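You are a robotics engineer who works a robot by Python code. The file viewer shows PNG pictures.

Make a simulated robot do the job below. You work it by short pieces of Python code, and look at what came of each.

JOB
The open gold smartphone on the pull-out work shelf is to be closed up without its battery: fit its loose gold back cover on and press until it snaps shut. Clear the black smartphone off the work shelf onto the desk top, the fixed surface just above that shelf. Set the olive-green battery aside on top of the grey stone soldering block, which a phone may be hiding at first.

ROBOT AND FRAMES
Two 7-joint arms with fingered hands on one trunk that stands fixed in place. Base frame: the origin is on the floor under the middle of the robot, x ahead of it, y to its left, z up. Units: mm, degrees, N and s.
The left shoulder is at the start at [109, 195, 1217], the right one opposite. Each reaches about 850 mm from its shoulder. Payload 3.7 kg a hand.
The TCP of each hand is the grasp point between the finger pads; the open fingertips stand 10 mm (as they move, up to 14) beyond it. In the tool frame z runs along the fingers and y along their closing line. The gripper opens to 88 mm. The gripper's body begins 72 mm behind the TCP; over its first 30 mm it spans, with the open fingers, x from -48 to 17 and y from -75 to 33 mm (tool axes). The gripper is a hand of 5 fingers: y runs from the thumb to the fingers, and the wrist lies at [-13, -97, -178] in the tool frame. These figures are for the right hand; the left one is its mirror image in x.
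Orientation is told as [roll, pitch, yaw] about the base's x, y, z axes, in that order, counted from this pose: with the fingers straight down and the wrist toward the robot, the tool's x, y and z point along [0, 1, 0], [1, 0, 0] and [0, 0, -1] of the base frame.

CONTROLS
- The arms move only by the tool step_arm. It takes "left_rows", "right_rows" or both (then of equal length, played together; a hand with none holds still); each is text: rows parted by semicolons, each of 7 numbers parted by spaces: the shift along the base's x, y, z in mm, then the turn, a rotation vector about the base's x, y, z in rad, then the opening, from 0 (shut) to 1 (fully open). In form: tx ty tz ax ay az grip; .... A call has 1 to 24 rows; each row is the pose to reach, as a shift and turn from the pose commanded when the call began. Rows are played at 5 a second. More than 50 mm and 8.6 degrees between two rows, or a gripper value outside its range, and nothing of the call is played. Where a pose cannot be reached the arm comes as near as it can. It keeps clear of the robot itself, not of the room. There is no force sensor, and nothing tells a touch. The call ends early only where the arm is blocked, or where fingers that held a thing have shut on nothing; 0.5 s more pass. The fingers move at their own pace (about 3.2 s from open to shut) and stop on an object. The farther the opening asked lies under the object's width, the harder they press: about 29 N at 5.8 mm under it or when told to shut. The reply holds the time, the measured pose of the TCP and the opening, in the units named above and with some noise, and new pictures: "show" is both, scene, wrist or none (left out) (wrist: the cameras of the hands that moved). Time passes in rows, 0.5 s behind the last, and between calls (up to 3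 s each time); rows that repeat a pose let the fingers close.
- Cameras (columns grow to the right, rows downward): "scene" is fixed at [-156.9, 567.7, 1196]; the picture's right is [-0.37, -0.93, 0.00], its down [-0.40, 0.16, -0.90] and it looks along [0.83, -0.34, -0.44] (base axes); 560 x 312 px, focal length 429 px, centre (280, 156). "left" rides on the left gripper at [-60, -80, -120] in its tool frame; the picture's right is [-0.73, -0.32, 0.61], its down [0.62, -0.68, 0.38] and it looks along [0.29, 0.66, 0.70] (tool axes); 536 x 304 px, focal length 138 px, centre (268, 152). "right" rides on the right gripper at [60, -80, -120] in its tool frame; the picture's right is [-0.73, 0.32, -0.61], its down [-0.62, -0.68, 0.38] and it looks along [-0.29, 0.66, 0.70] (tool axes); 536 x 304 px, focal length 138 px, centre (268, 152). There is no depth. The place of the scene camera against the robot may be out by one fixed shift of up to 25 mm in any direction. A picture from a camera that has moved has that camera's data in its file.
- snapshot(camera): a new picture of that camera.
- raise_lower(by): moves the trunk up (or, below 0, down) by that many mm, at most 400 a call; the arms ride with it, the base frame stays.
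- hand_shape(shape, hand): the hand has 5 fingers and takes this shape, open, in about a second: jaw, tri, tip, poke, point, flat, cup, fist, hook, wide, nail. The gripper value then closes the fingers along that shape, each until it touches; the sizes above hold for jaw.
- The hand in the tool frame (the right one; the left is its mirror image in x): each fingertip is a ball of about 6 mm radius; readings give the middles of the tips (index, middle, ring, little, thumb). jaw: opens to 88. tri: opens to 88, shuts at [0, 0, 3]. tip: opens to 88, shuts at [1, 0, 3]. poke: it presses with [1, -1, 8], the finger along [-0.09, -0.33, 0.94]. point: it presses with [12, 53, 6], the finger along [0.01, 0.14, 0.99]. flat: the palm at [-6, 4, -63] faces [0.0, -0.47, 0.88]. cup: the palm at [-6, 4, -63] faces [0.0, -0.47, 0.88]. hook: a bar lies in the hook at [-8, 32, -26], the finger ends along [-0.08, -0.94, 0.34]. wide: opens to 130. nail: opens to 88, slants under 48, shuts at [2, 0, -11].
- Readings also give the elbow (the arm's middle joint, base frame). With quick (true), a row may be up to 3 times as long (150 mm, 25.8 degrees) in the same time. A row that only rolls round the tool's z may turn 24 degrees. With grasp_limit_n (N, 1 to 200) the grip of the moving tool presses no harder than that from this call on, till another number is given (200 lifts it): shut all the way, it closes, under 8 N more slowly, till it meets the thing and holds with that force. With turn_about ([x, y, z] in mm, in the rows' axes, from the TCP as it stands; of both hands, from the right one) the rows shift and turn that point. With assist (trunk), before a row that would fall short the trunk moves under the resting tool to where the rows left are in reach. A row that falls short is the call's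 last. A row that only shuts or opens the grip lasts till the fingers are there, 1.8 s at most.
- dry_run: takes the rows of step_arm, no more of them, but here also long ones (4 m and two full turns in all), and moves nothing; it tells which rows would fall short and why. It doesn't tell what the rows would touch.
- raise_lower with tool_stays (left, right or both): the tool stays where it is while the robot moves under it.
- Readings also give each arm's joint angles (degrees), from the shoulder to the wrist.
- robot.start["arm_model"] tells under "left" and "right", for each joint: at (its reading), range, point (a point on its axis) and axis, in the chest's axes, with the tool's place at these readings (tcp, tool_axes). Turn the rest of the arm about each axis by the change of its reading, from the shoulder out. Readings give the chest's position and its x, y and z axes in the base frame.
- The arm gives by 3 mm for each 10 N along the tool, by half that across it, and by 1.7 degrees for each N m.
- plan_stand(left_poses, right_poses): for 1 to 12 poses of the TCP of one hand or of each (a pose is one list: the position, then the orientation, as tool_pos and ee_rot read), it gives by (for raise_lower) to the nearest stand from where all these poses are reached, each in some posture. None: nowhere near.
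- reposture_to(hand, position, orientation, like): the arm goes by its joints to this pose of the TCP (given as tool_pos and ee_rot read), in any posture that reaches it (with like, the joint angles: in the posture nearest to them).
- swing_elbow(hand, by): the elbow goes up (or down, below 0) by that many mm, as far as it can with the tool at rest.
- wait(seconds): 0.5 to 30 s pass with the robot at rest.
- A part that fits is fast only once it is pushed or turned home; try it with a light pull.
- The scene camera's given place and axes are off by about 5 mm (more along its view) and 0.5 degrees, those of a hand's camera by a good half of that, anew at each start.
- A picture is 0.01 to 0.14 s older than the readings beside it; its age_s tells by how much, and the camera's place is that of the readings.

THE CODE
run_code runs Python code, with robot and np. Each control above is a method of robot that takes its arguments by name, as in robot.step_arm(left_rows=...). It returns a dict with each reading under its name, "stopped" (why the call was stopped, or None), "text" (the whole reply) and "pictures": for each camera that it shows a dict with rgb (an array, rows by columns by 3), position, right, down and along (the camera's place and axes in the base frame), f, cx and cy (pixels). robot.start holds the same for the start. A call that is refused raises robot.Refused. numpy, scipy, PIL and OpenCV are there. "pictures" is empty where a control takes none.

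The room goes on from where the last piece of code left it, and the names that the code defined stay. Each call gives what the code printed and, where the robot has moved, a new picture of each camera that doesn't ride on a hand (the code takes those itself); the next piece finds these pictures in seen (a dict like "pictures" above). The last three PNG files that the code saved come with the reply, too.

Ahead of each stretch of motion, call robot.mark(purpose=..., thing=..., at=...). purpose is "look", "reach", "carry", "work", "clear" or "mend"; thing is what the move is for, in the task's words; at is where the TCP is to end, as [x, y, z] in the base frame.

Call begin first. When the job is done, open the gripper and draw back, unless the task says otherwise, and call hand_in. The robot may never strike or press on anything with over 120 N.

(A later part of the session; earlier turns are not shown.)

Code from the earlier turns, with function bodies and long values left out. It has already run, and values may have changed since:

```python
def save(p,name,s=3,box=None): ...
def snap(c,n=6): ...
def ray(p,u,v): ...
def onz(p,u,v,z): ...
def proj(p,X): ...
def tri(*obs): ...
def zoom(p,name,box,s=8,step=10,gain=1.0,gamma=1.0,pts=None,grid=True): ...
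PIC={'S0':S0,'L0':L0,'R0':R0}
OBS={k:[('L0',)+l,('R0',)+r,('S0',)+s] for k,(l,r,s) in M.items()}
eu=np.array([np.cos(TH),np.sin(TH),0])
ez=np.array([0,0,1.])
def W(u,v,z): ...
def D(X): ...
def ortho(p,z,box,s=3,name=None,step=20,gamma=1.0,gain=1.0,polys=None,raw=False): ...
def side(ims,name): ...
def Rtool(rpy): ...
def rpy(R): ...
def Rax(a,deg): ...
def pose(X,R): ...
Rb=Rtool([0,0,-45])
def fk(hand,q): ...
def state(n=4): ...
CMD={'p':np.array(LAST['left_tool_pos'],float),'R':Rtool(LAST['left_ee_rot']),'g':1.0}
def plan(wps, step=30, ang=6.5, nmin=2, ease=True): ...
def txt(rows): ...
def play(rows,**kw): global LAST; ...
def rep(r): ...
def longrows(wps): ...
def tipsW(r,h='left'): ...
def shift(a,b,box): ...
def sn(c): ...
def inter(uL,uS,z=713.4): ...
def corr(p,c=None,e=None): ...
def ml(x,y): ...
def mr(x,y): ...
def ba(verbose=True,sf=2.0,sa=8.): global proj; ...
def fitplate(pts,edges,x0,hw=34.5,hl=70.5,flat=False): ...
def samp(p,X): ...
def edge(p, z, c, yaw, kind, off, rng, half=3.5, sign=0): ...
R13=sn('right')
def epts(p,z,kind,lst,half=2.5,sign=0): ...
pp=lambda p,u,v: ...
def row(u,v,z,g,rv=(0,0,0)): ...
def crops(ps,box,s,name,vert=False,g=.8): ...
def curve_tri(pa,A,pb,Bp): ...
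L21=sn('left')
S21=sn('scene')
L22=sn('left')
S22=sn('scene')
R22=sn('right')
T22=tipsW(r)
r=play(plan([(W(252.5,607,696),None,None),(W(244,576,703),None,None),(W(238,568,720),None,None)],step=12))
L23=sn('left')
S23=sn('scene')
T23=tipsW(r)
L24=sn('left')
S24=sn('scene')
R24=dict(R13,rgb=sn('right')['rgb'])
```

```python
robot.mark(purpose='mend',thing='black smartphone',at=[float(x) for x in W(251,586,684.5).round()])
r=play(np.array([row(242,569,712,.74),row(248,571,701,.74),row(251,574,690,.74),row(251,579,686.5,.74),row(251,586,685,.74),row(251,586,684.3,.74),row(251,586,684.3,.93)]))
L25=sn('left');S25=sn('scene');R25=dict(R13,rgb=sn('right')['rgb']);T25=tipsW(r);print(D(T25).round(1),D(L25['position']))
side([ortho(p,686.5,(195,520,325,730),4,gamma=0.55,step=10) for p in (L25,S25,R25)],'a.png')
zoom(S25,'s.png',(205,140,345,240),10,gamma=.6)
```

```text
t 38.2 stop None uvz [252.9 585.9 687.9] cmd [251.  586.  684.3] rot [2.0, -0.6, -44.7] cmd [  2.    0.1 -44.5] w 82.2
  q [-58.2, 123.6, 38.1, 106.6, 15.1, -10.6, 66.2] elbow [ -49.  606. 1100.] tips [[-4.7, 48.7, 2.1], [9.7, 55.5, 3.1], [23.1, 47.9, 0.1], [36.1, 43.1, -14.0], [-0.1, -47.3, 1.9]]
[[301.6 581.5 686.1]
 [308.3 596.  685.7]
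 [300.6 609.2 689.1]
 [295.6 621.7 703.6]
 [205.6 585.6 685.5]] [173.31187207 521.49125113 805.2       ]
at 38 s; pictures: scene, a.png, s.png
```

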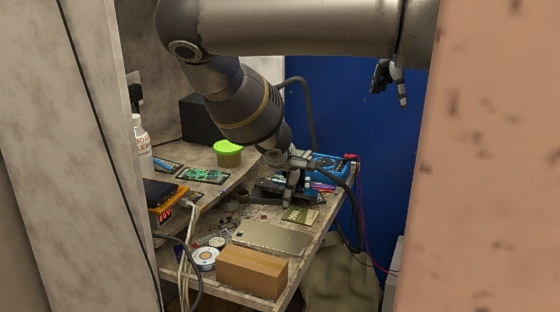

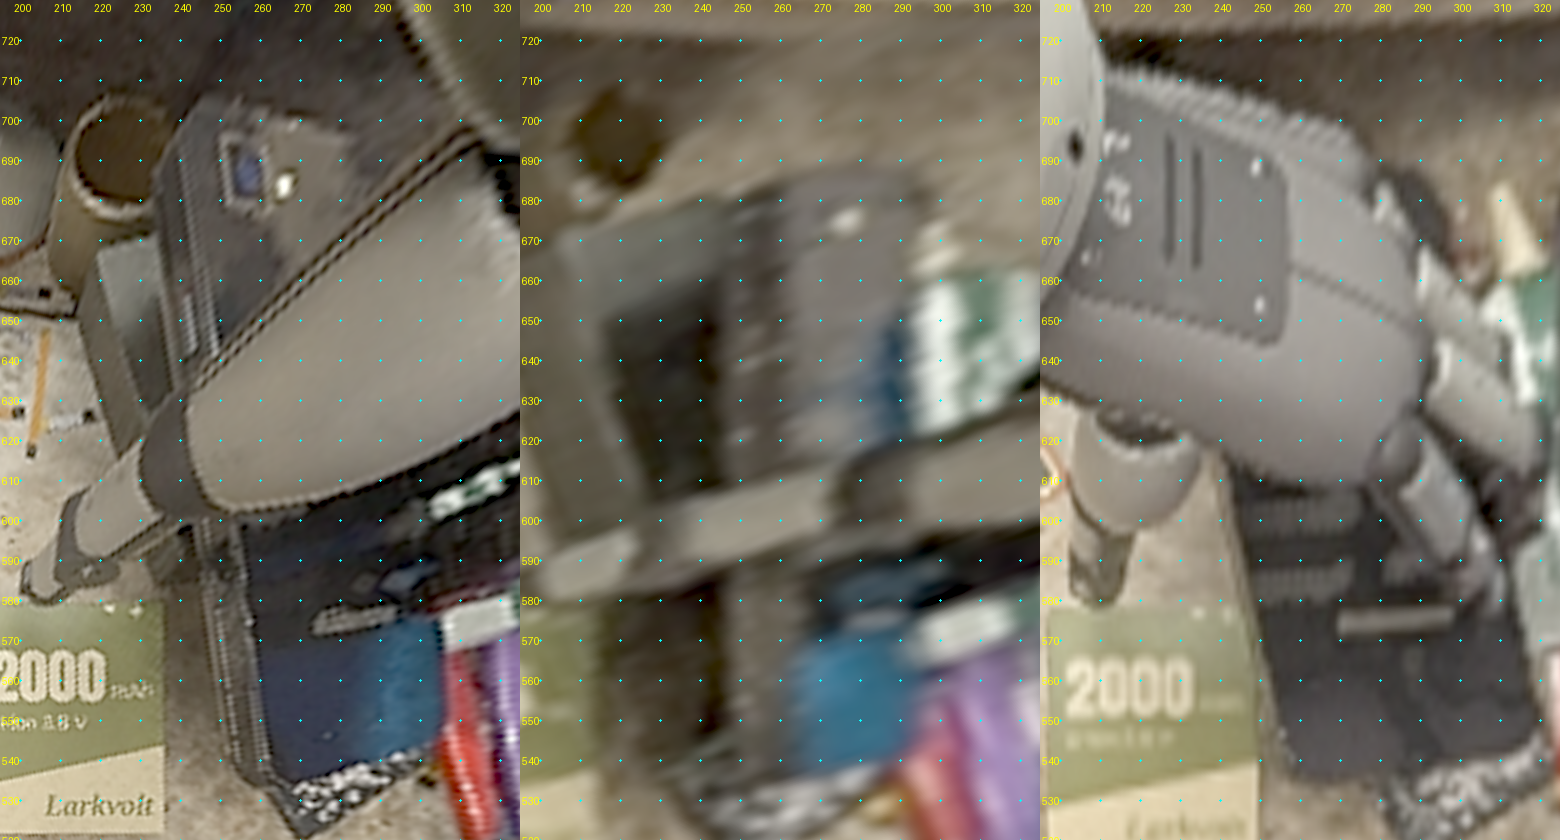

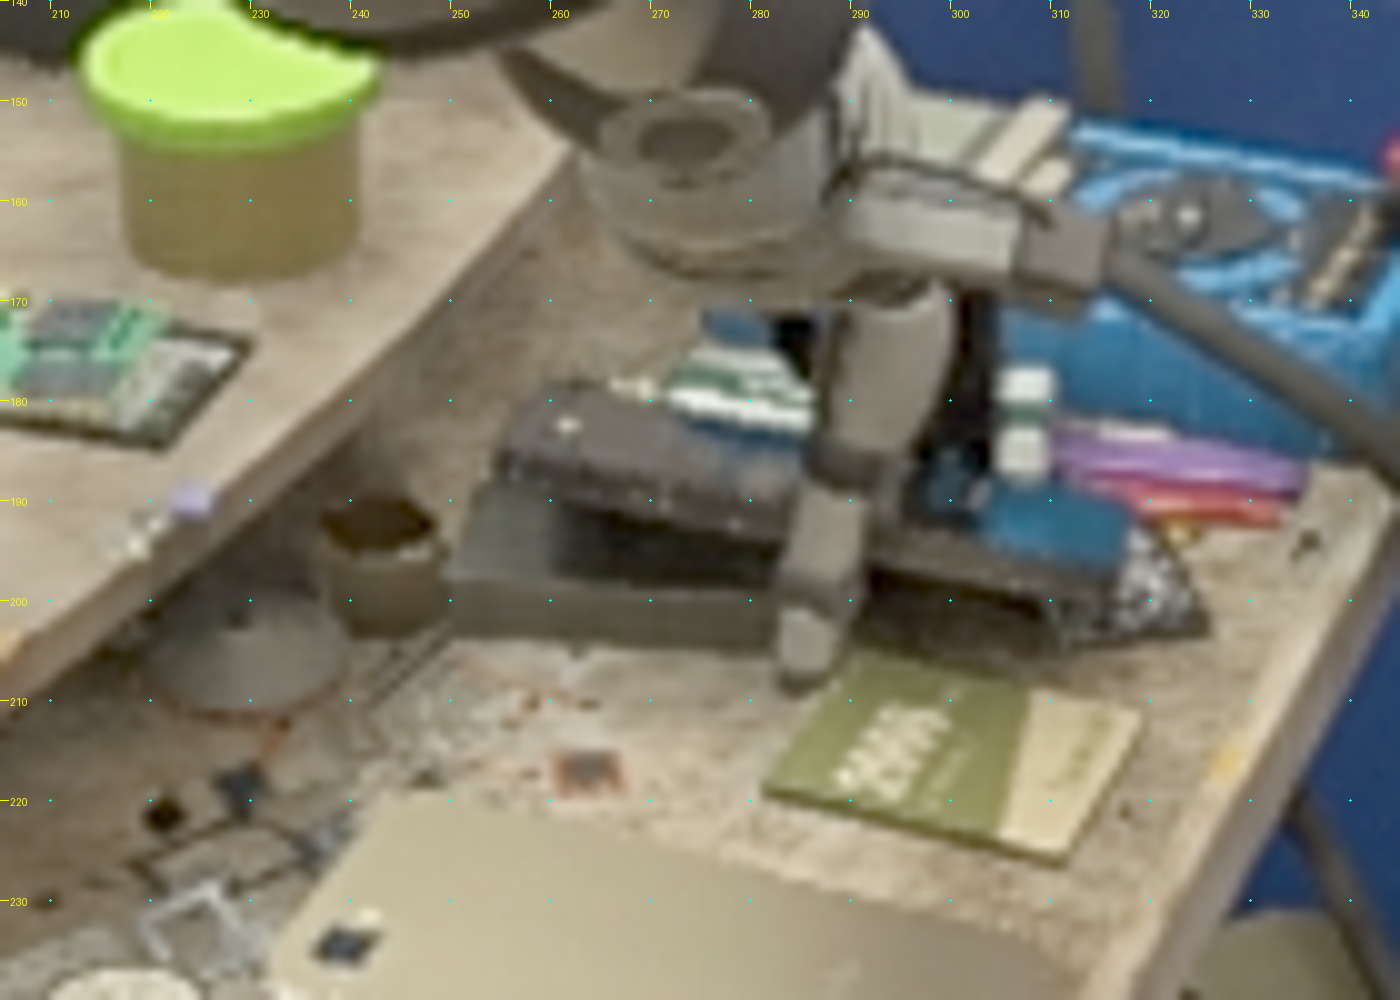

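```python
L26=sn('left');S26=sn('scene');R26=dict(R13,rgb=sn('right')['rgb'])
print(shift(R13,R26,(60,135,125,190)),shift(R25,R26,(115,125,180,160)))
zoom(corr(L26),'l.png',(190,100,340,260),8,gamma=.55,pts=list(T25))
zoom(corr(R26),'r.png',(70,70,220,185),10,gamma=.6,pts=list(T25))
side([ortho(p,668,(190,490,400,720),3.6,gamma=0.7) for p in (R13,R26)],'a.png')
```

```text
[0.88 0.21] [-0.  0.]
at 38 s; pictures: l.png, r.png, a.png
```

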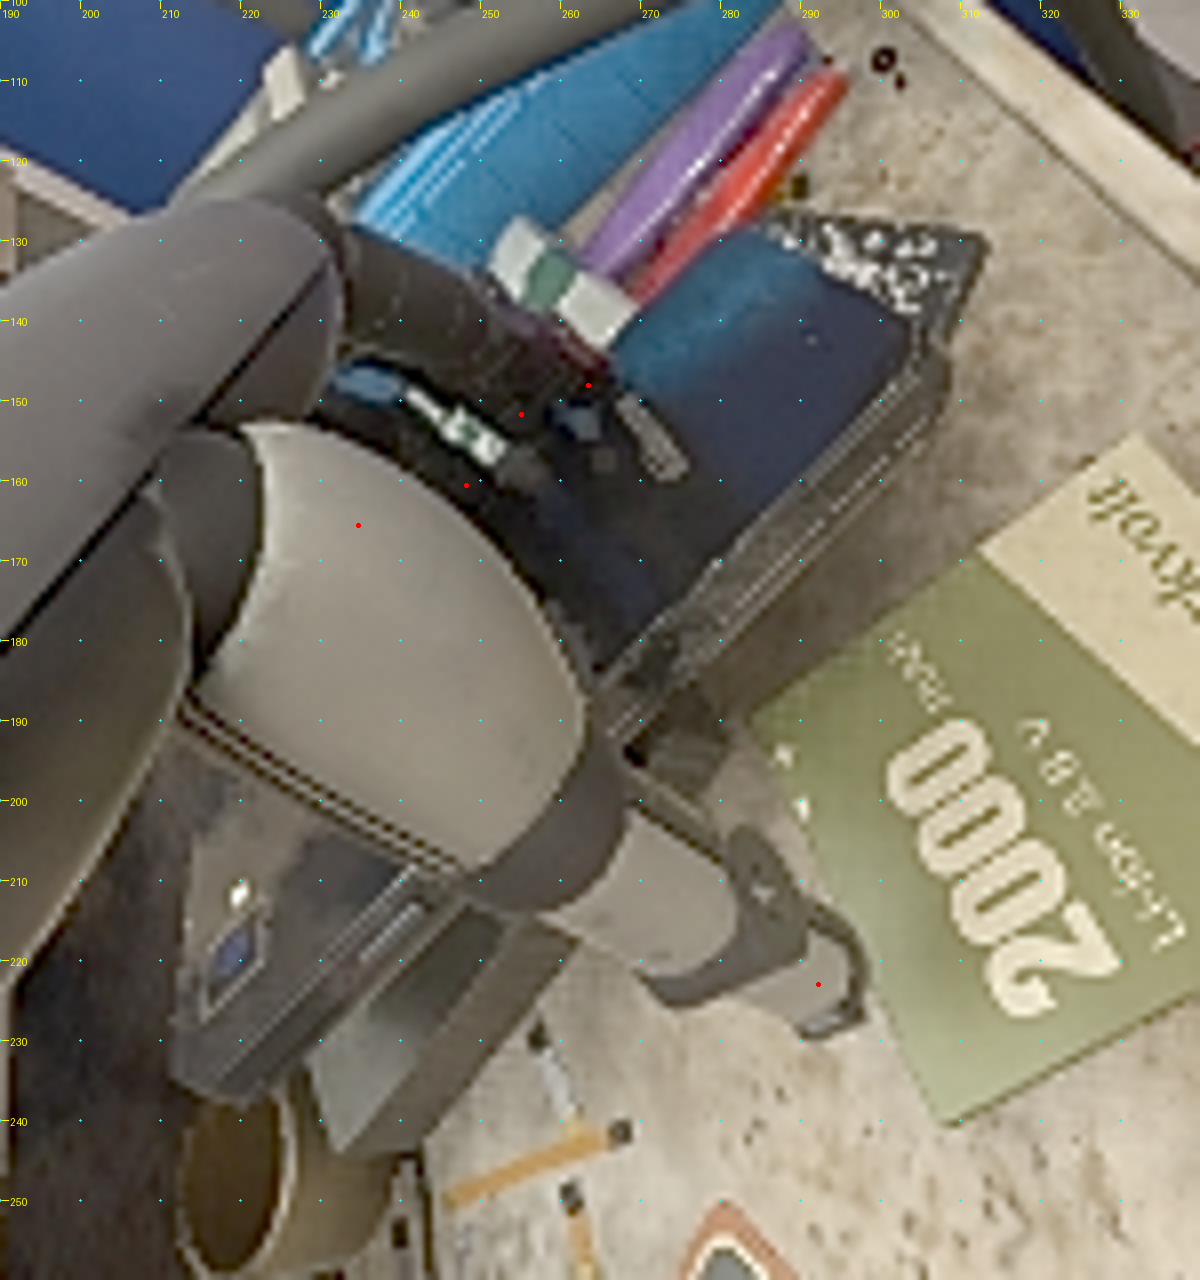

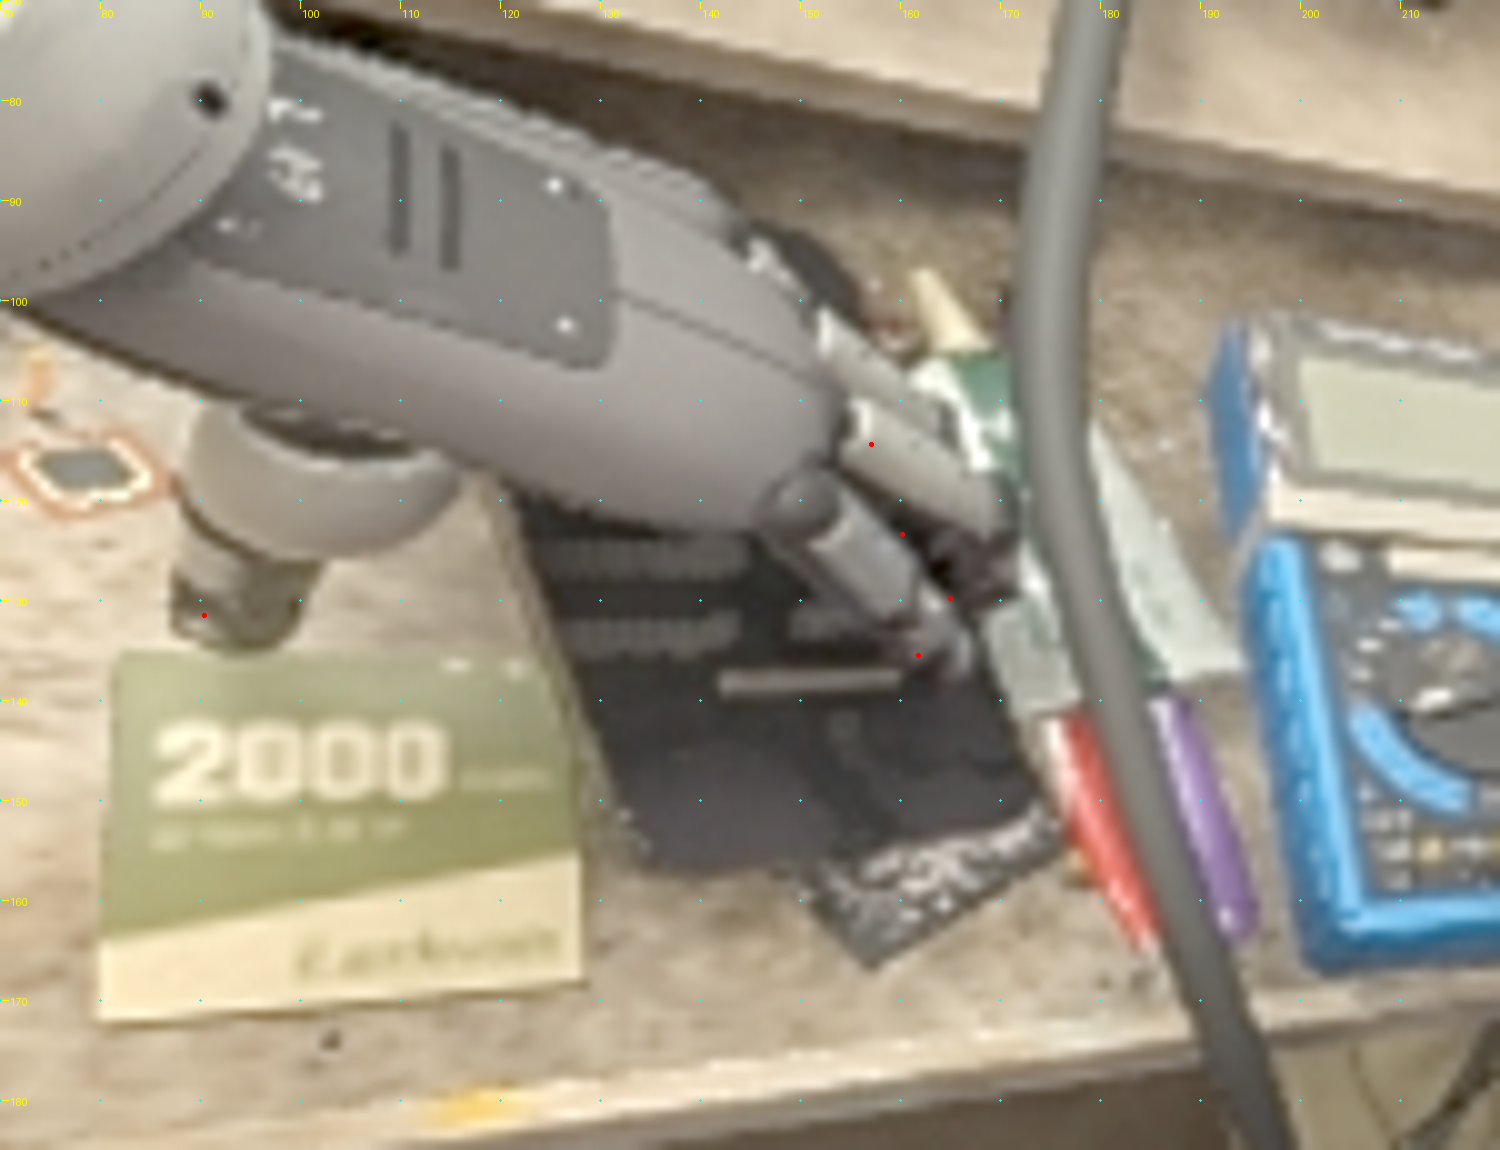

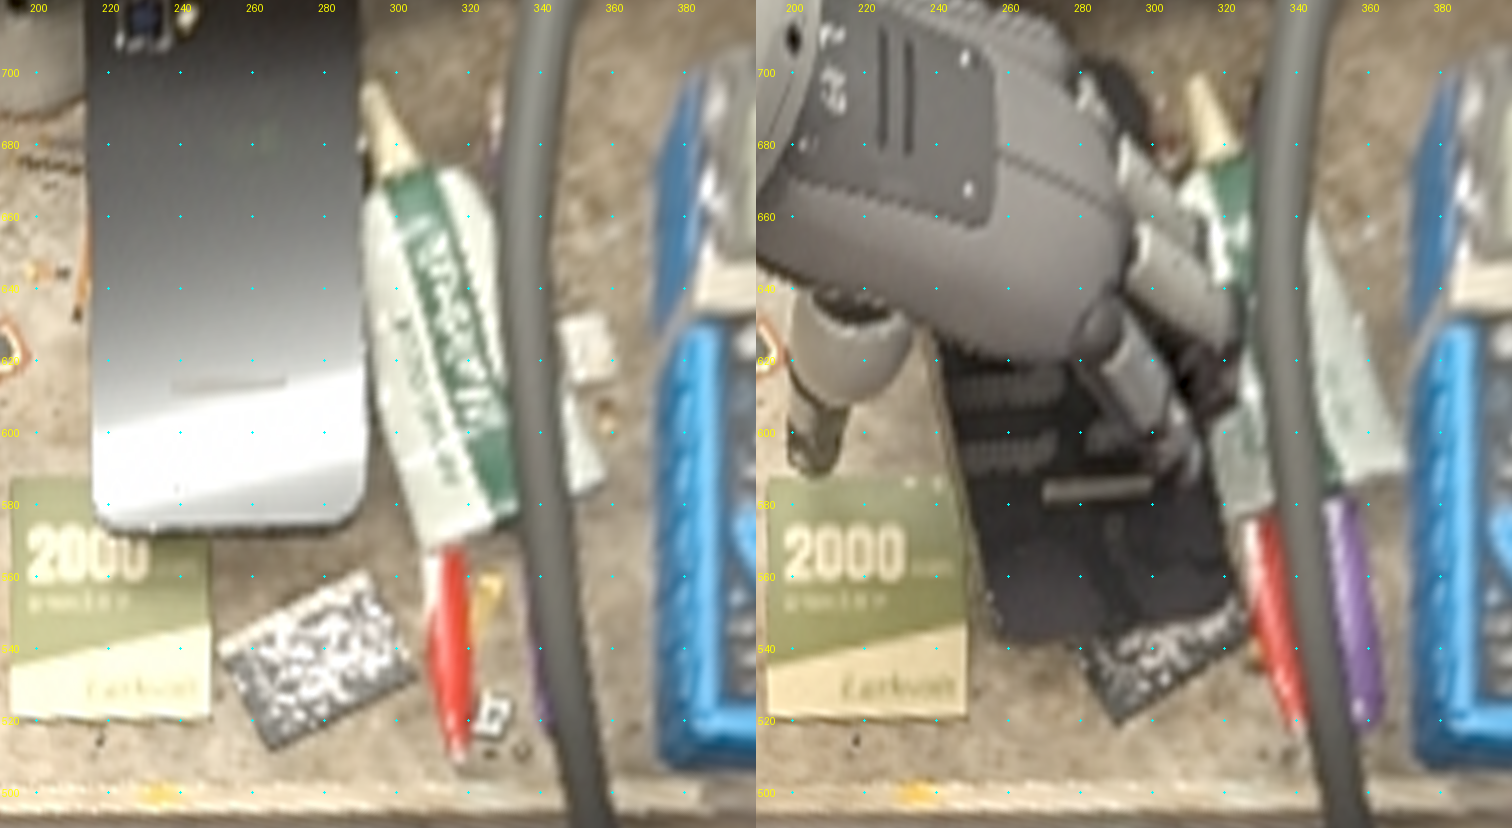

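```python
PIC['L26']=L26;PIC['L21']=L21;PIC['L22']=L22
for k,uv in {'bat_on':(308.2,240.6),'bat_cf':(331.8,153.6)}.items(): OBS[k].append(('L26',)+uv)
for k,uv in {'bat_on':(335,226),'bat_cf':(354.5,144),'chip':(306.8,248.3),'spot':(385.4,163.3),'blogo':(286,177),'bflash':(234.1,222.8)}.items(): OBS[k].append(('L21',)+uv)
for k,uv in {'bat_on':(327.4,228.9),'bat_cf':(350.9,137.6),'chip':(297.7,252.6),'spot':(384.2,158.3)}.items(): OBS[k].append(('L22',)+uv)
OBS['pin']=[('L26',261.7,249.4),('L21',284.2,237),('L22',274.2,240)]
OBS['pin2']=[('L26',267.4,241.4),('L22',280.6,231.7),('R13',98.8,113.7)]
PT=ba(False,sf=1.5);print(L26['e'].round(2),L21['e'].round(2),L22['e'].round(2))
for k in ['blogo','bflash','bat_cn','bat_on','bat_cf','spot','chip','pin','pin2']: print(k,D(PT[k]).round(1))
a,b,c_=corr(L26),corr(S26),corr(R26)
print('flash',D(tri((a,219.8,211.5),(b,261.7,182.5))[0]),'logo',D(tri((a,271.4,154.5),(c_,151,137.9))[0]))
Rk_,tk=fitplate([(a,(-10.5,59.5),(219.8,211.5)),(a,(0,-36),(271.4,154.5)),(b,(-10.5,59.5),(261.7,182.5)),(c_,(0,-36),(151,137.9))],
 [(a,'l',[(265,186),(280,169.5),(302,146.5),(243,207.5),(226,224)]),(c_,'l',[(122.5,125),(127,135),(131,146)]),(c_,'r',[(168,134),(172,145)])],[278,610,690,0,20,8],hw=35.7,hl=73.5)
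print('COM',D(tk-Rk_[:,2]*4.3),'tips',((T25-tk)@Rk_).round(1))
print('bottom corners',[D(tk+Rk_@[x,y,-8.5]).round(1) for x in(-36,36) for y in (-70,70)])
print('block fl',D(tri((a,232.5,243.8),(b,249.3,197.5))[0]))
for uv in [(232.5,243.8),(253,216),(228,233)]: print(D(onz(a,*uv,678)).round(1))
for uv in [(241,243.5),(262,217.5),(280.5,197)]: print(D(onz(a,*uv,660)).round(1))
for uv in [(250,203.5),(280,206),(290,206.7)]: print(D(onz(b,*uv,660)).round(1))
for uv in [(249.3,197.5),(256,187.7),(264,187.7)]: print(D(onz(b,*uv,678)).round(1))
# line where the phone's underside crosses z=678
for y in (-20,20,60):
    p=tk+Rk_@[0,y,-8.5];x=(678-p[2])/Rk_[2,0];print('cross',D(p+Rk_[:,0]*x).round(1))
```

```text
{'scene': array([-3.8 , 12.25, 22.63, -0.06,  0.07,  0.15, -1.22]), 'left': array([-0.94, -0.22,  0.57,  0.05,  0.01, -0.07, -0.11]), 'right': array([ 2.19, -0.81,  6.97, -0.19,  0.11, -0.02,  0.71])} cost 152.6226721943611 
 sd [1.76 1.98 6.88 0.14 0.12 0.12 0.85 0.42 0.39 1.28 0.11 0.12 0.11 0.4
 0.44 0.45 1.28 0.15 0.14 0.1  0.58]
[ 0.22  0.84  0.01 -0.05  0.01  0.02] [-0.89 -0.63  0.28  0.05 -0.06 -0.01] [ 0.19  0.24  0.32 -0.05 -0.02 -0.04]
blogo [252.  602.3 687.6]
bflash [242.  695.7 691.1]
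bat_cn [190.9 522.5 663.8]
bat_on [190.6 588.7 664.4]
bat_cf [246.6 522.5 664.5]
spot [215.3 516.7 660.7]
chip [185.4 627.5 660.9]
pin [204.9 649.5 660.1]
pin2 [208.7 638.2 660.3]
flash [254.13417716 663.69042482 701.4       ] logo [282.55986976 575.44349853 686.2       ]
fit [275.6 609.8 690.    4.5  18.2  12.8] rms 0.59
COM [274.20280459 609.99449394 685.8925747 ] tips [[ 18.8 -33.3   5.8]
 [ 28.4 -20.6   7. ]
 [ 23.3  -5.8   7.2]
 [ 17.2   9.   18.8]
 [-69.   -9.7 -25.5]]
bottom corners [array([253.9, 533.8, 685. ]), array([225.2, 670. , 700.5]), array([320.5, 550.3, 663.3]), array([291.9, 686.5, 678.8])]
block fl [223.37503218 680.44885554 675.        ]
[222.  676.3 678. ]
[235.5 634.5 678. ]
[236.7 682.3 678. ]
[223.  681.5 660. ]
[235.5 636.5 660. ]
[243.3 600.4 660. ]
[222.9 679.2 660. ]
[239.5 612.6 660. ]
[245.4 590.9 660. ]
[219.4 678.5 678. ]
[264.2 683.6 678. ]
[271.4 666.4 678. ]
cross [282.2 592.  678. ]
cross [287.6 634.3 678. ]
cross [293.  676.5 678. ]
at 38 s; pictures: none, as the robot has not moved
```

```python
robot.mark(purpose='mend',thing='black smartphone',at=[float(x) for x in W(246,590,700).round()])
r=play(np.array([row(250.5,586.3,688,.93),row(249.5,587,690.5,.93),row(248.5,588,693,.93),row(247.5,589,696,.93),row(246,590,700,.93)]))
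L27=sn('left');S27=sn('scene');R27=dict(R13,rgb=sn('right')['rgb']);T27=tipsW(r);print(D(T27).round(1),D(L27['position']))
side([ortho(p,686.5,(200,520,340,730),3.8,gamma=0.55,step=10) for p in (L27,S27,R27)],'a.png')
zoom(S27,'s.png',(205,140,345,240),10,gamma=.6)
```

```text
t 40.0 stop None uvz [246.7 590.5 701.6] cmd [246. 590. 700.] rot [2.1, 0.2, -44.6] cmd [  2.    0.1 -44.5] w 81.5
  q [-52.5, 123.5, 33.1, 108.5, 17.6, -10.0, 65.6] elbow [ -50.  605. 1117.] tips [[-4.2, 42.4, 4.9], [8.9, 48.0, 3.3], [23.1, 46.4, -0.2], [35.7, 45.1, -13.9], [-0.1, -47.3, 1.9]]
[[289.1 586.8 696.4]
 [294.6 599.9 698.5]
 [293.  613.9 702.5]
 [291.6 626.  716.6]
 [199.4 590.1 699.9]] [166.735779   525.66318113 820.7       ]
at 40 s; pictures: scene, a.png, s.png
```

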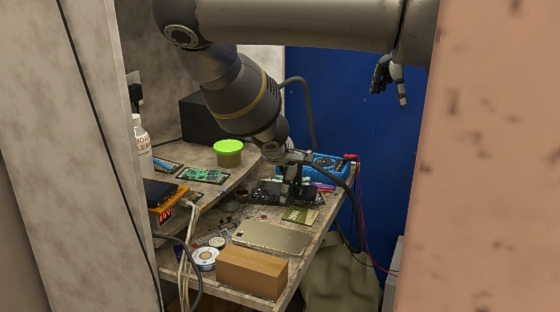

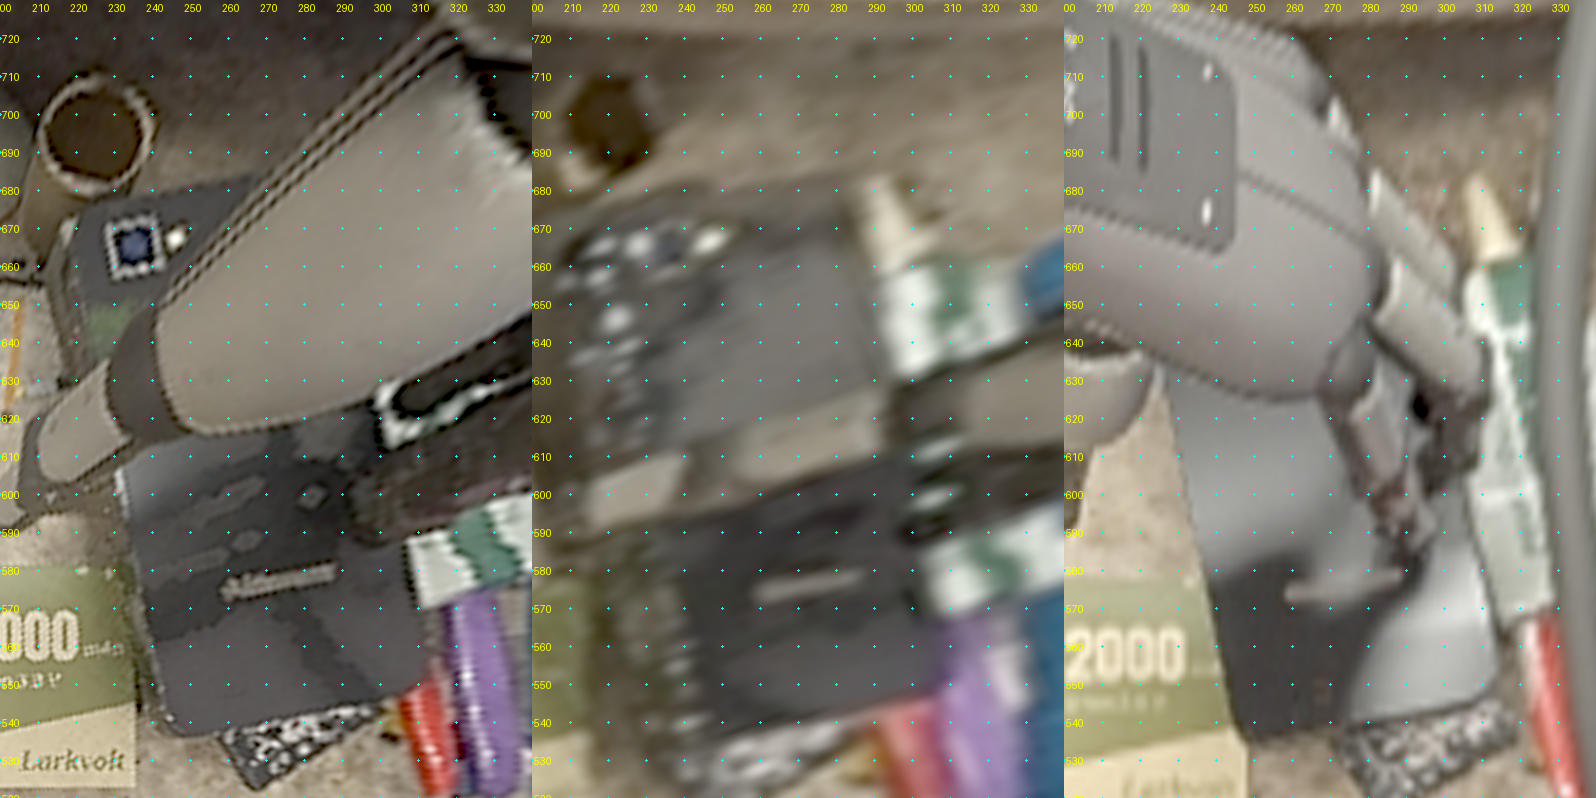

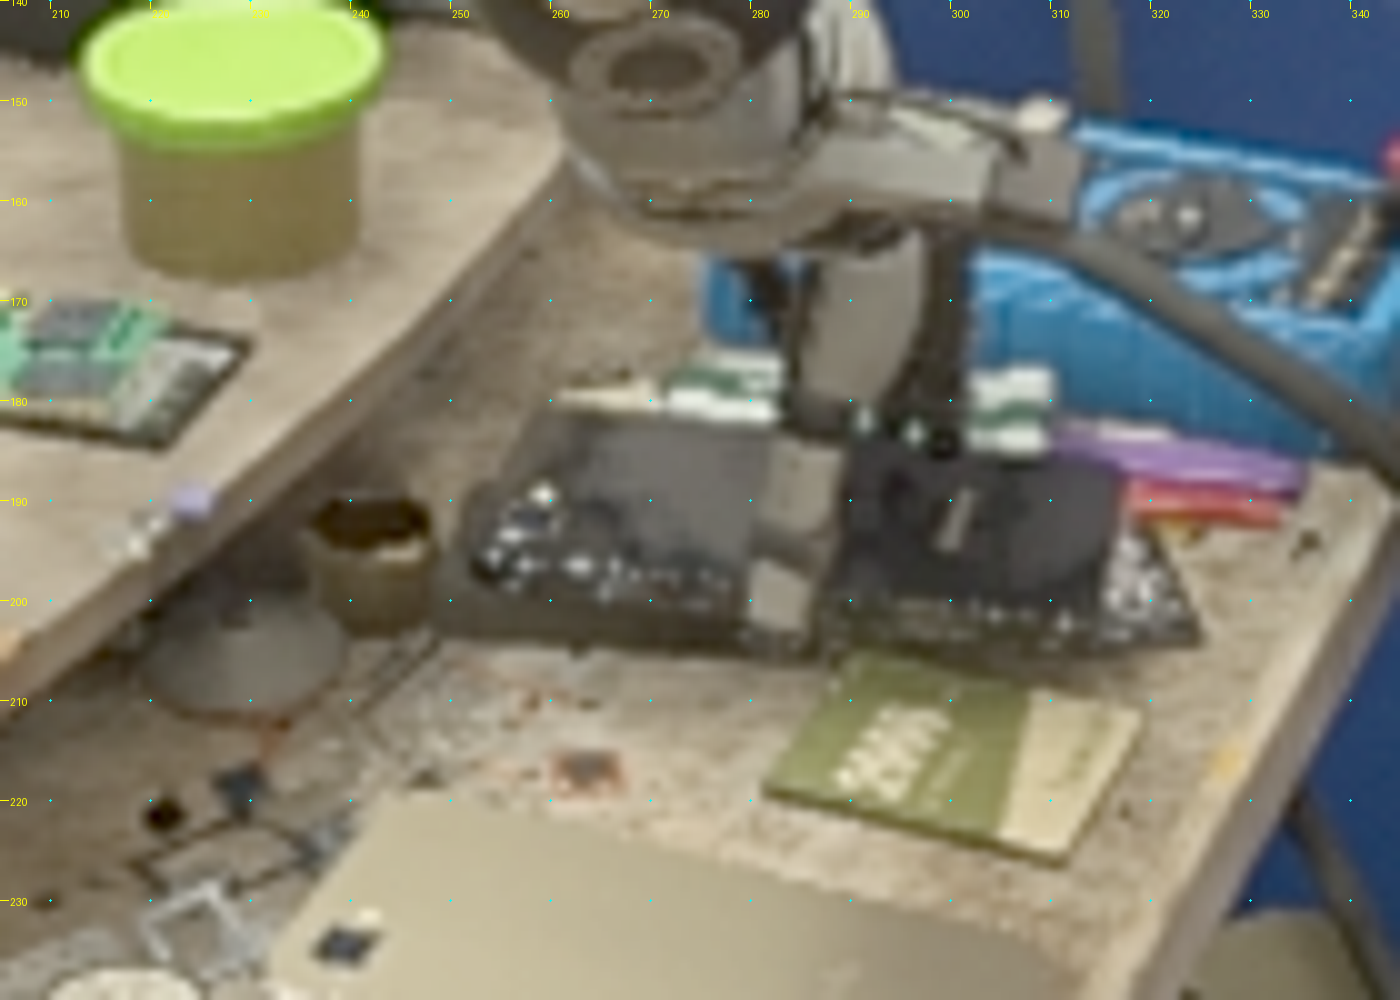

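```python
a=corr(L27);c=(266.3,611);y=11.5
for nm,p in (('L',a),('R',corr(R27))):
    print(nm,'left',[edge(p,685,c,y,'x',-36,g,3) for g in [(-60,-45),(-40,-25),(-5,10)]],'right',[edge(p,686,c,y,'x',36,g,3) for g in [(-60,-50),(-45,-30)]],'near',[edge(p,686,c,y,'y',-73.5,g) for g in [(-25,-10),(-10,5),(10,25)]])
Rg=Rax(ez,11.5)@Rax(eu,3)@Rb
robot.mark(purpose='mend',thing='black smartphone',at=[float(x) for x in W(266.5,608,684).round()])
r=play(plan([(W(254,605,707),Rg,1.0)],step=14))
r=robot.hand_shape(shape='tri',hand='left');LAST=r;CMD['g']=1.0;rep(r)
L28=sn('left');S28=sn('scene');R28=dict(R13,rgb=sn('right')['rgb']);T28=tipsW(r);print(D(T28).round(1),D(L28['position']))
zoom(corr(L28),'l.png',(190,100,340,260),7,gamma=.55,pts=list(T28))
zoom(corr(R28),'r.png',(70,60,220,185),9,gamma=.6,pts=list(T28))
```

```text
L left [-35.9, -35.0, -35.6] right [36.2, 36.4] near [-70.8, -70.8, -71.1]
R left [-35.8, -35.6, -36.3] right [36.0, 35.8] near [-71.7, -71.7, -71.7]
t 41.0 stop None uvz [252.6 604.9 708.9] cmd [254. 605. 707.] rot [2.8, -0.1, -33.5] cmd [  3.    0.  -33.5] w 85.7
  q [-54.9, 121.8, 38.5, 109.6, 19.3, -19.3, 70.4] elbow [ -57.  606. 1109.] tips [[-5.0, 49.2, 2.1], [9.1, 49.5, 3.9], [23.1, 51.0, -0.8], [36.1, 46.9, -15.6], [0.3, -49.7, 0.8]]
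t 41.9 stop None uvz [252.7 604.9 708.7] cmd [254. 605. 707.] rot [2.9, -0.1, -33.7] cmd [  3.    0.  -33.5] w 83.2
  q [-55.0, 121.8, 38.5, 109.6, 19.3, -19.3, 70.4] elbow [ -57.  606. 1109.] tips [[-7.1, 49.6, 2.4], [7.2, 49.7, 4.0], [21.2, -6.6, -43.9], [30.7, -7.0, -46.8], [0.3, -49.7, 0.8]]
[[302.7 607.7 706. ]
 [300.  621.8 705.2]
 [242.5 622.1 753.6]
 [240.2 631.2 757. ]
 [203.9 595.5 707.8]] [187.80756108 526.65313063 825.5       ]
at 42 s; pictures: scene, l.png, r.png
```

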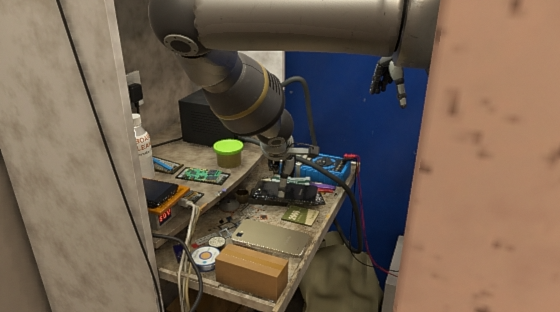

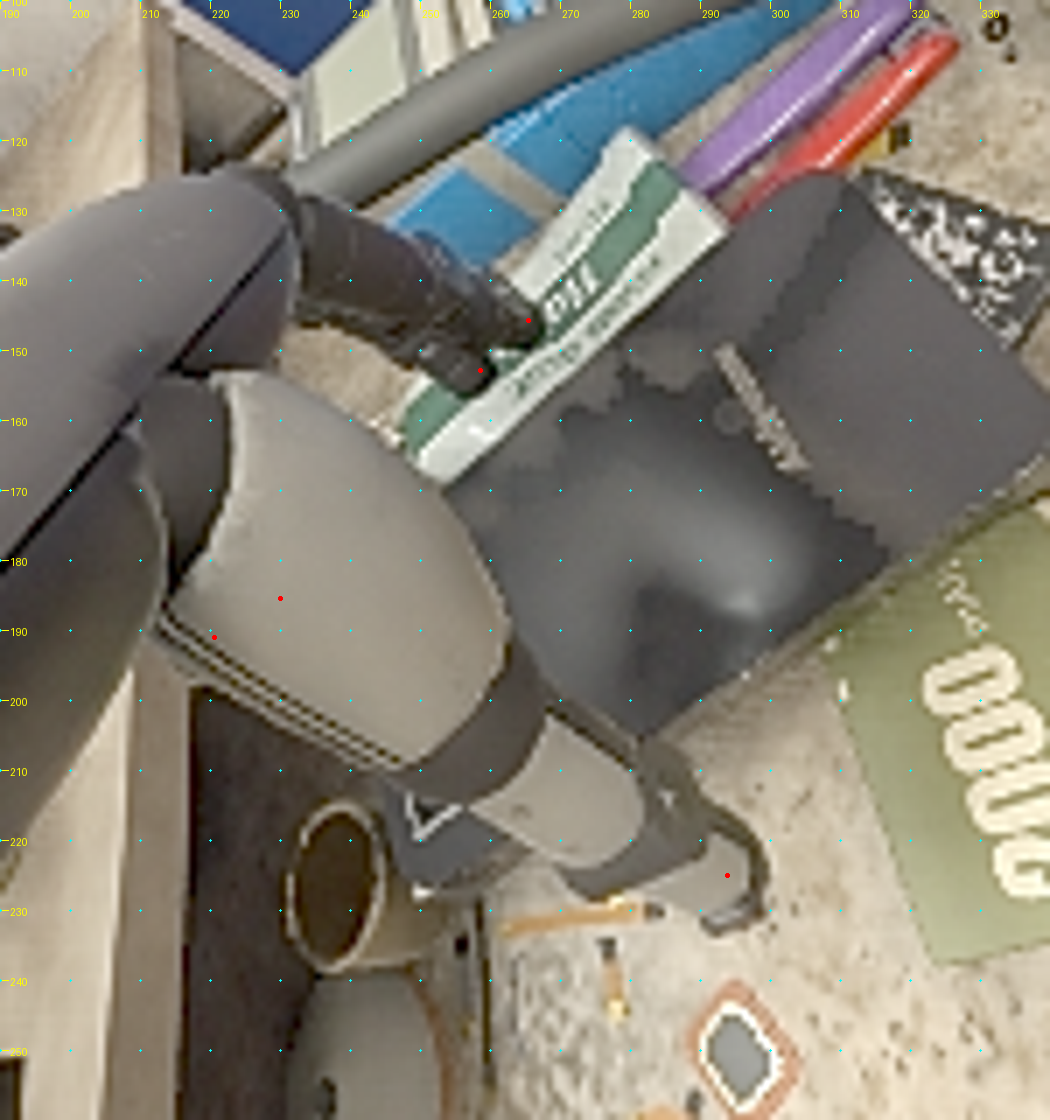

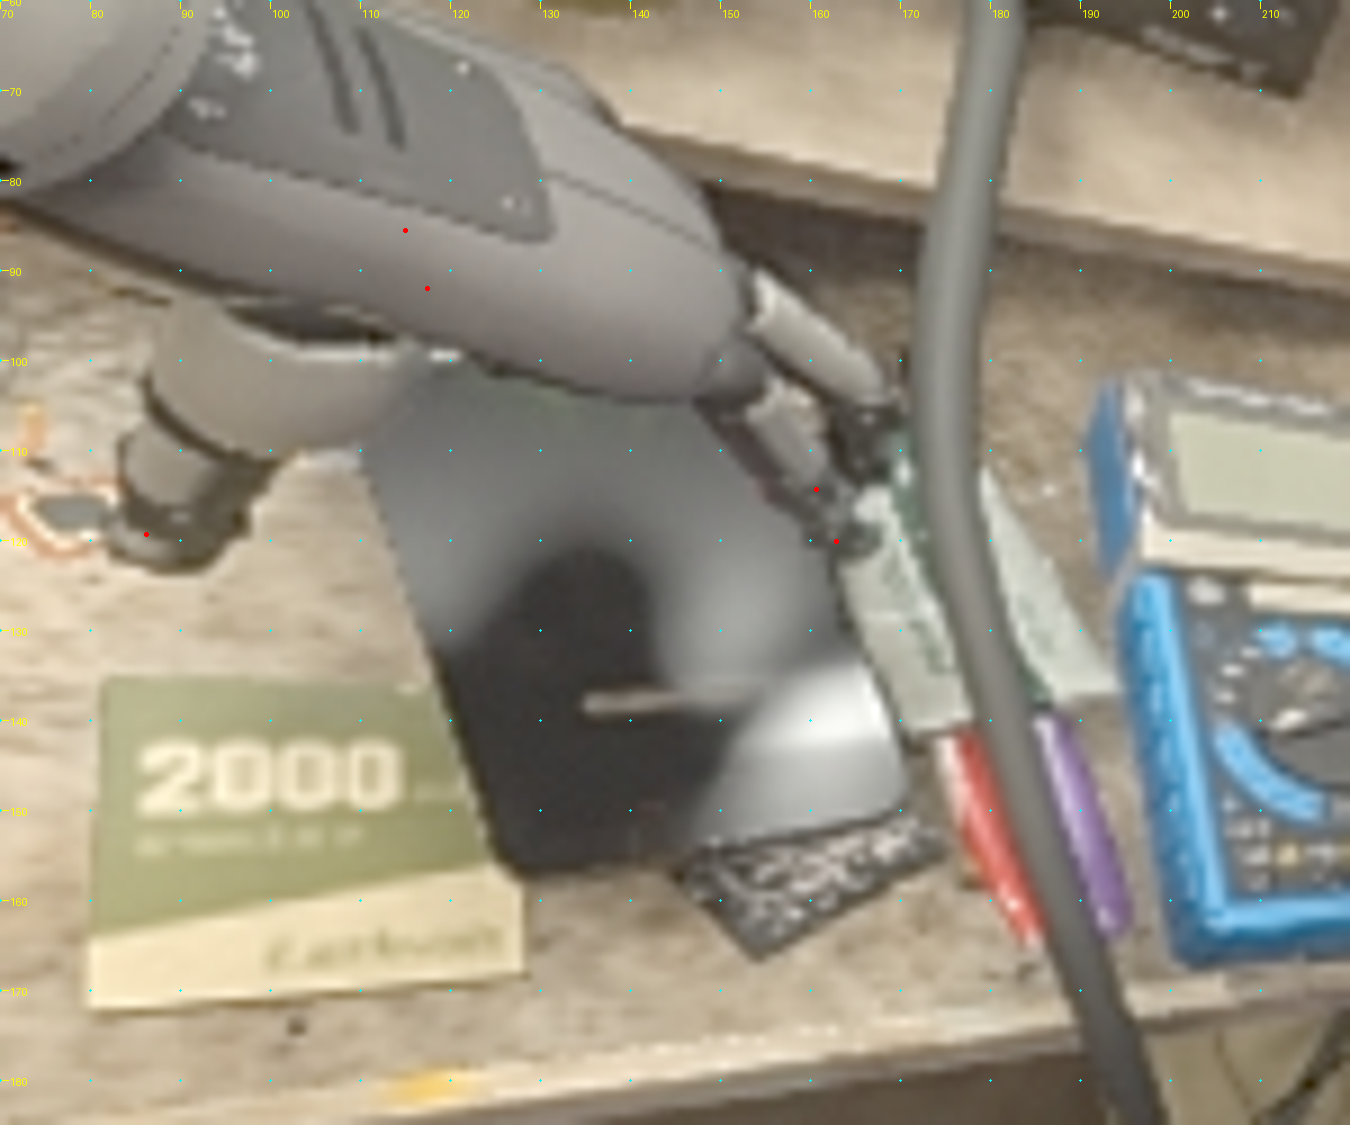

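```python
robot.mark(purpose='reach',thing='black smartphone',at=[float(x) for x in W(266.8,611.6,683).round()])
r=play(np.array([row(260.5,608,699,1),row(265,611,691.5,1),row(266.8,611.6,685.5,.97),row(266.8,611.6,682.6,.93),row(266.8,611.6,682.6,.74),row(266.8,611.6,682.6,.74)]),grasp_limit_n=8)
L29=sn('left');S29=sn('scene');R29=dict(R13,rgb=sn('right')['rgb']);T29=tipsW(r);print(D(T29).round(1),D(L29['position']))
zoom(corr(L29),'l.png',(190,100,350,260),7,gamma=.55,pts=list(T29))
side([ortho(p,687,(200,520,340,730),3.8,gamma=0.55,step=10) for p in (L29,S29,R29)],'a.png')
```

```text
t 44.6 stop None uvz [269.5 612.3 684.2] cmd [266.8 611.6 682.6] rot [2.9, -0.5, -33.9] cmd [  3.    0.  -33.5] w 69.5
  q [-61.7, 124.6, 43.3, 104.0, 16.4, -18.0, 72.6] elbow [ -37.  607. 1082.] tips [[-7.6, 41.2, 4.3], [7.1, 42.0, 2.9], [21.4, -6.5, -51.5], [29.1, -7.4, -55.8], [-0.2, -38.6, 3.6]]
[[311.4 613.  679.9]
 [309.3 627.5 682. ]
 [259.  629.4 736.7]
 [256.7 636.5 741.3]
 [231.6 604.8 680.3]] [201.45472196 531.67358877 801.3       ]
at 45 s; pictures: scene, l.png, a.png
```

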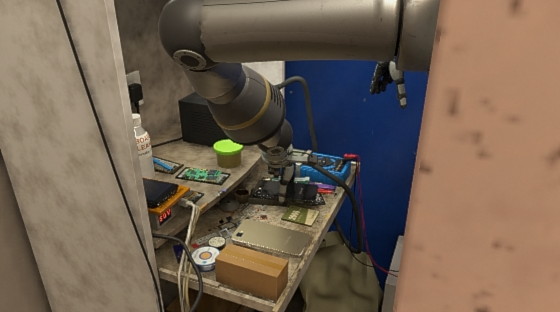

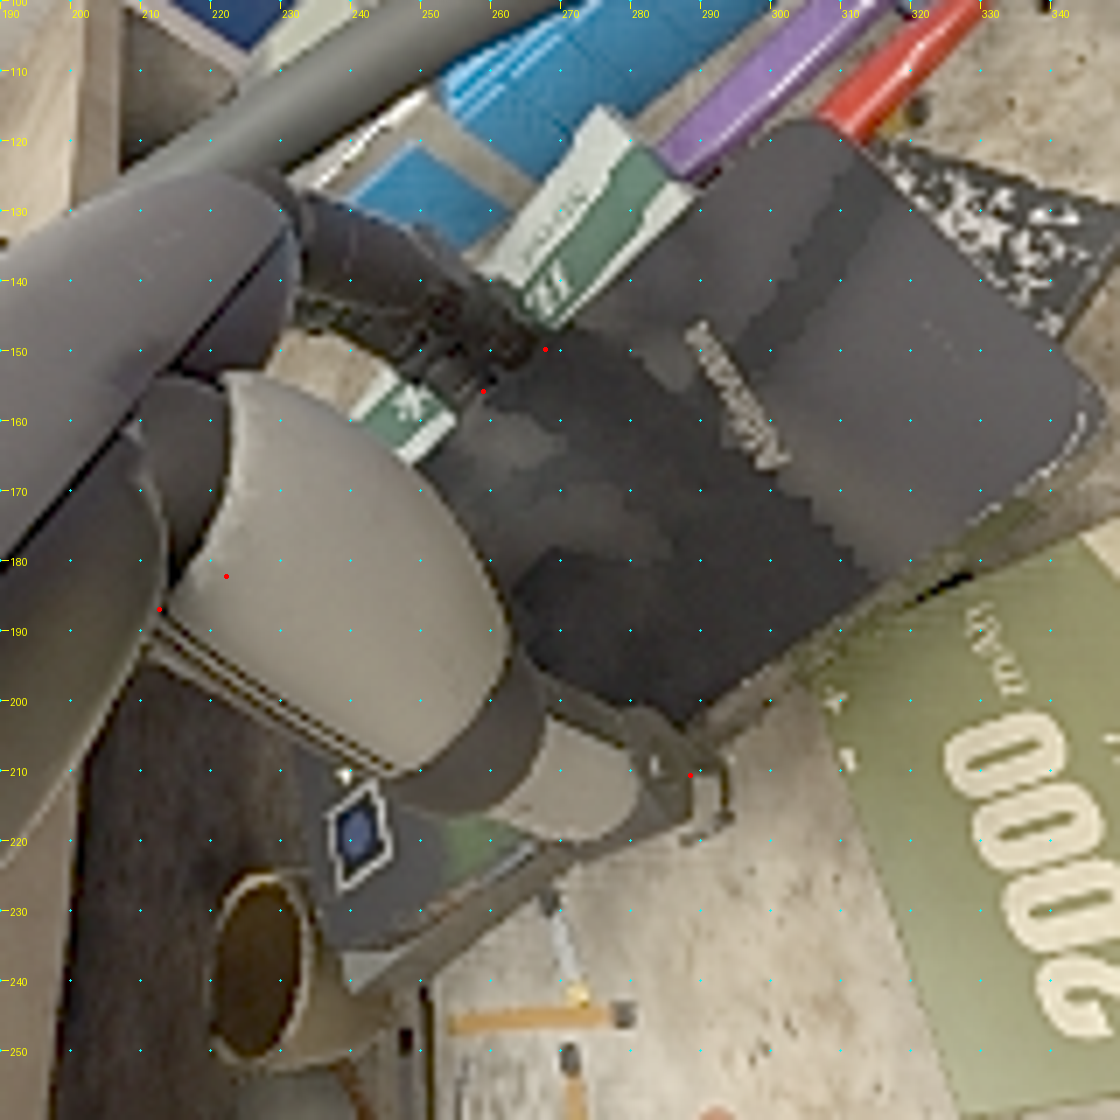

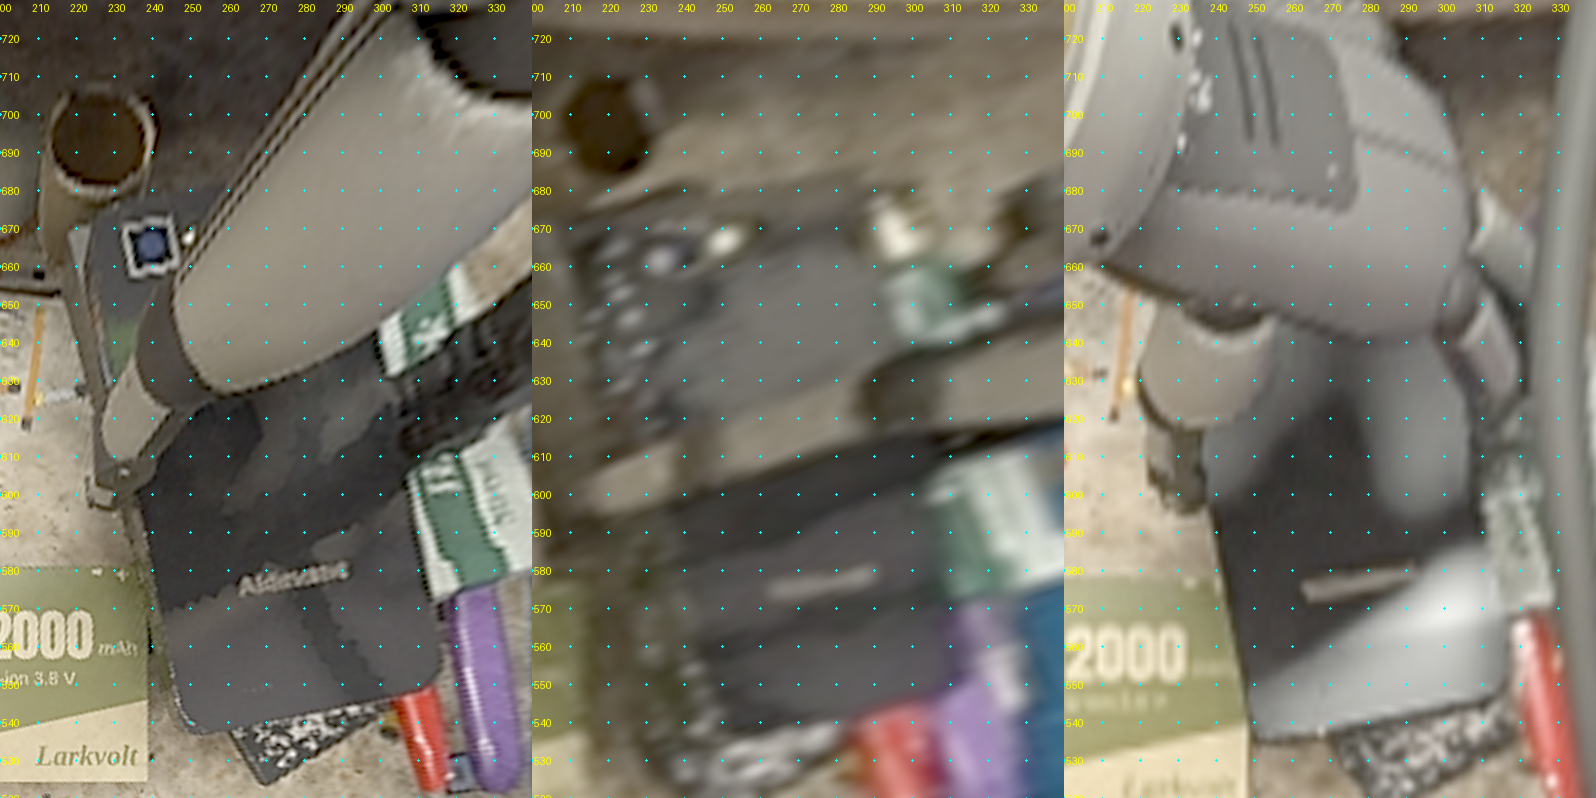

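```python
robot.mark(purpose='carry',thing='black smartphone',at=[float(x) for x in W(249,856,742).round()])
Rq=Rax(ez,2)@Rax(eu,3)@Rb
r=play(plan([(W(264,610,692),None,None),(W(250,598,701),Rax(ez,7)@Rax(eu,3)@Rb,None),(W(240,590,722),Rq,None)],step=12))
L30=sn('left');S30=sn('scene');R30=dict(R13,rgb=sn('right')['rgb']);T30=tipsW(r);print(D(T30).round(1),D(L30['position']))
crops([L29,L30],(200,105,360,255),5,'l.png',g=.55)
zoom(S30,'s.png',(205,140,345,240),10,gamma=.6)
print(robot.dry_run(left_rows=txt(longrows([(W(238,595,810),Rq),(W(236,700,815),Rq),(W(243,800,812),Rq),(W(247,856,800),Rq),(W(248,856,741),Rq)])))['text'])
```

```text
t 46.7 stop None uvz [239.  591.6 722.1] cmd [240. 590. 722.] rot [3.1, 0.1, -43.0] cmd [  3.   0. -43.] w 68.7
  q [-47.2, 121.5, 30.0, 112.5, 19.8, -12.6, 64.1] elbow [ -62.  602. 1129.] tips [[-6.5, 41.6, 3.5], [8.7, 41.3, 3.4], [21.0, -4.5, -54.9], [31.7, -4.4, -59.8], [-0.8, -39.1, 3.1]]
[[280.8 586.7 718.2]
 [280.  601.9 719.1]
 [234.  609.4 778.1]
 [233.7 619.8 783.5]
 [199.9 589.6 719. ]] [161.22034611 523.8247035  838.8       ]
every row is in reach
left fingertips at the last pose, as now bent (base frame): [[806.0, 397.0, 737.0], [816.0, 408.0, 739.0], [790.0, 446.0, 797.0], [797.0, 453.0, 802.0], [752.0, 456.0, 738.0]]
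at 47 s; pictures: scene, l.png, s.png
```

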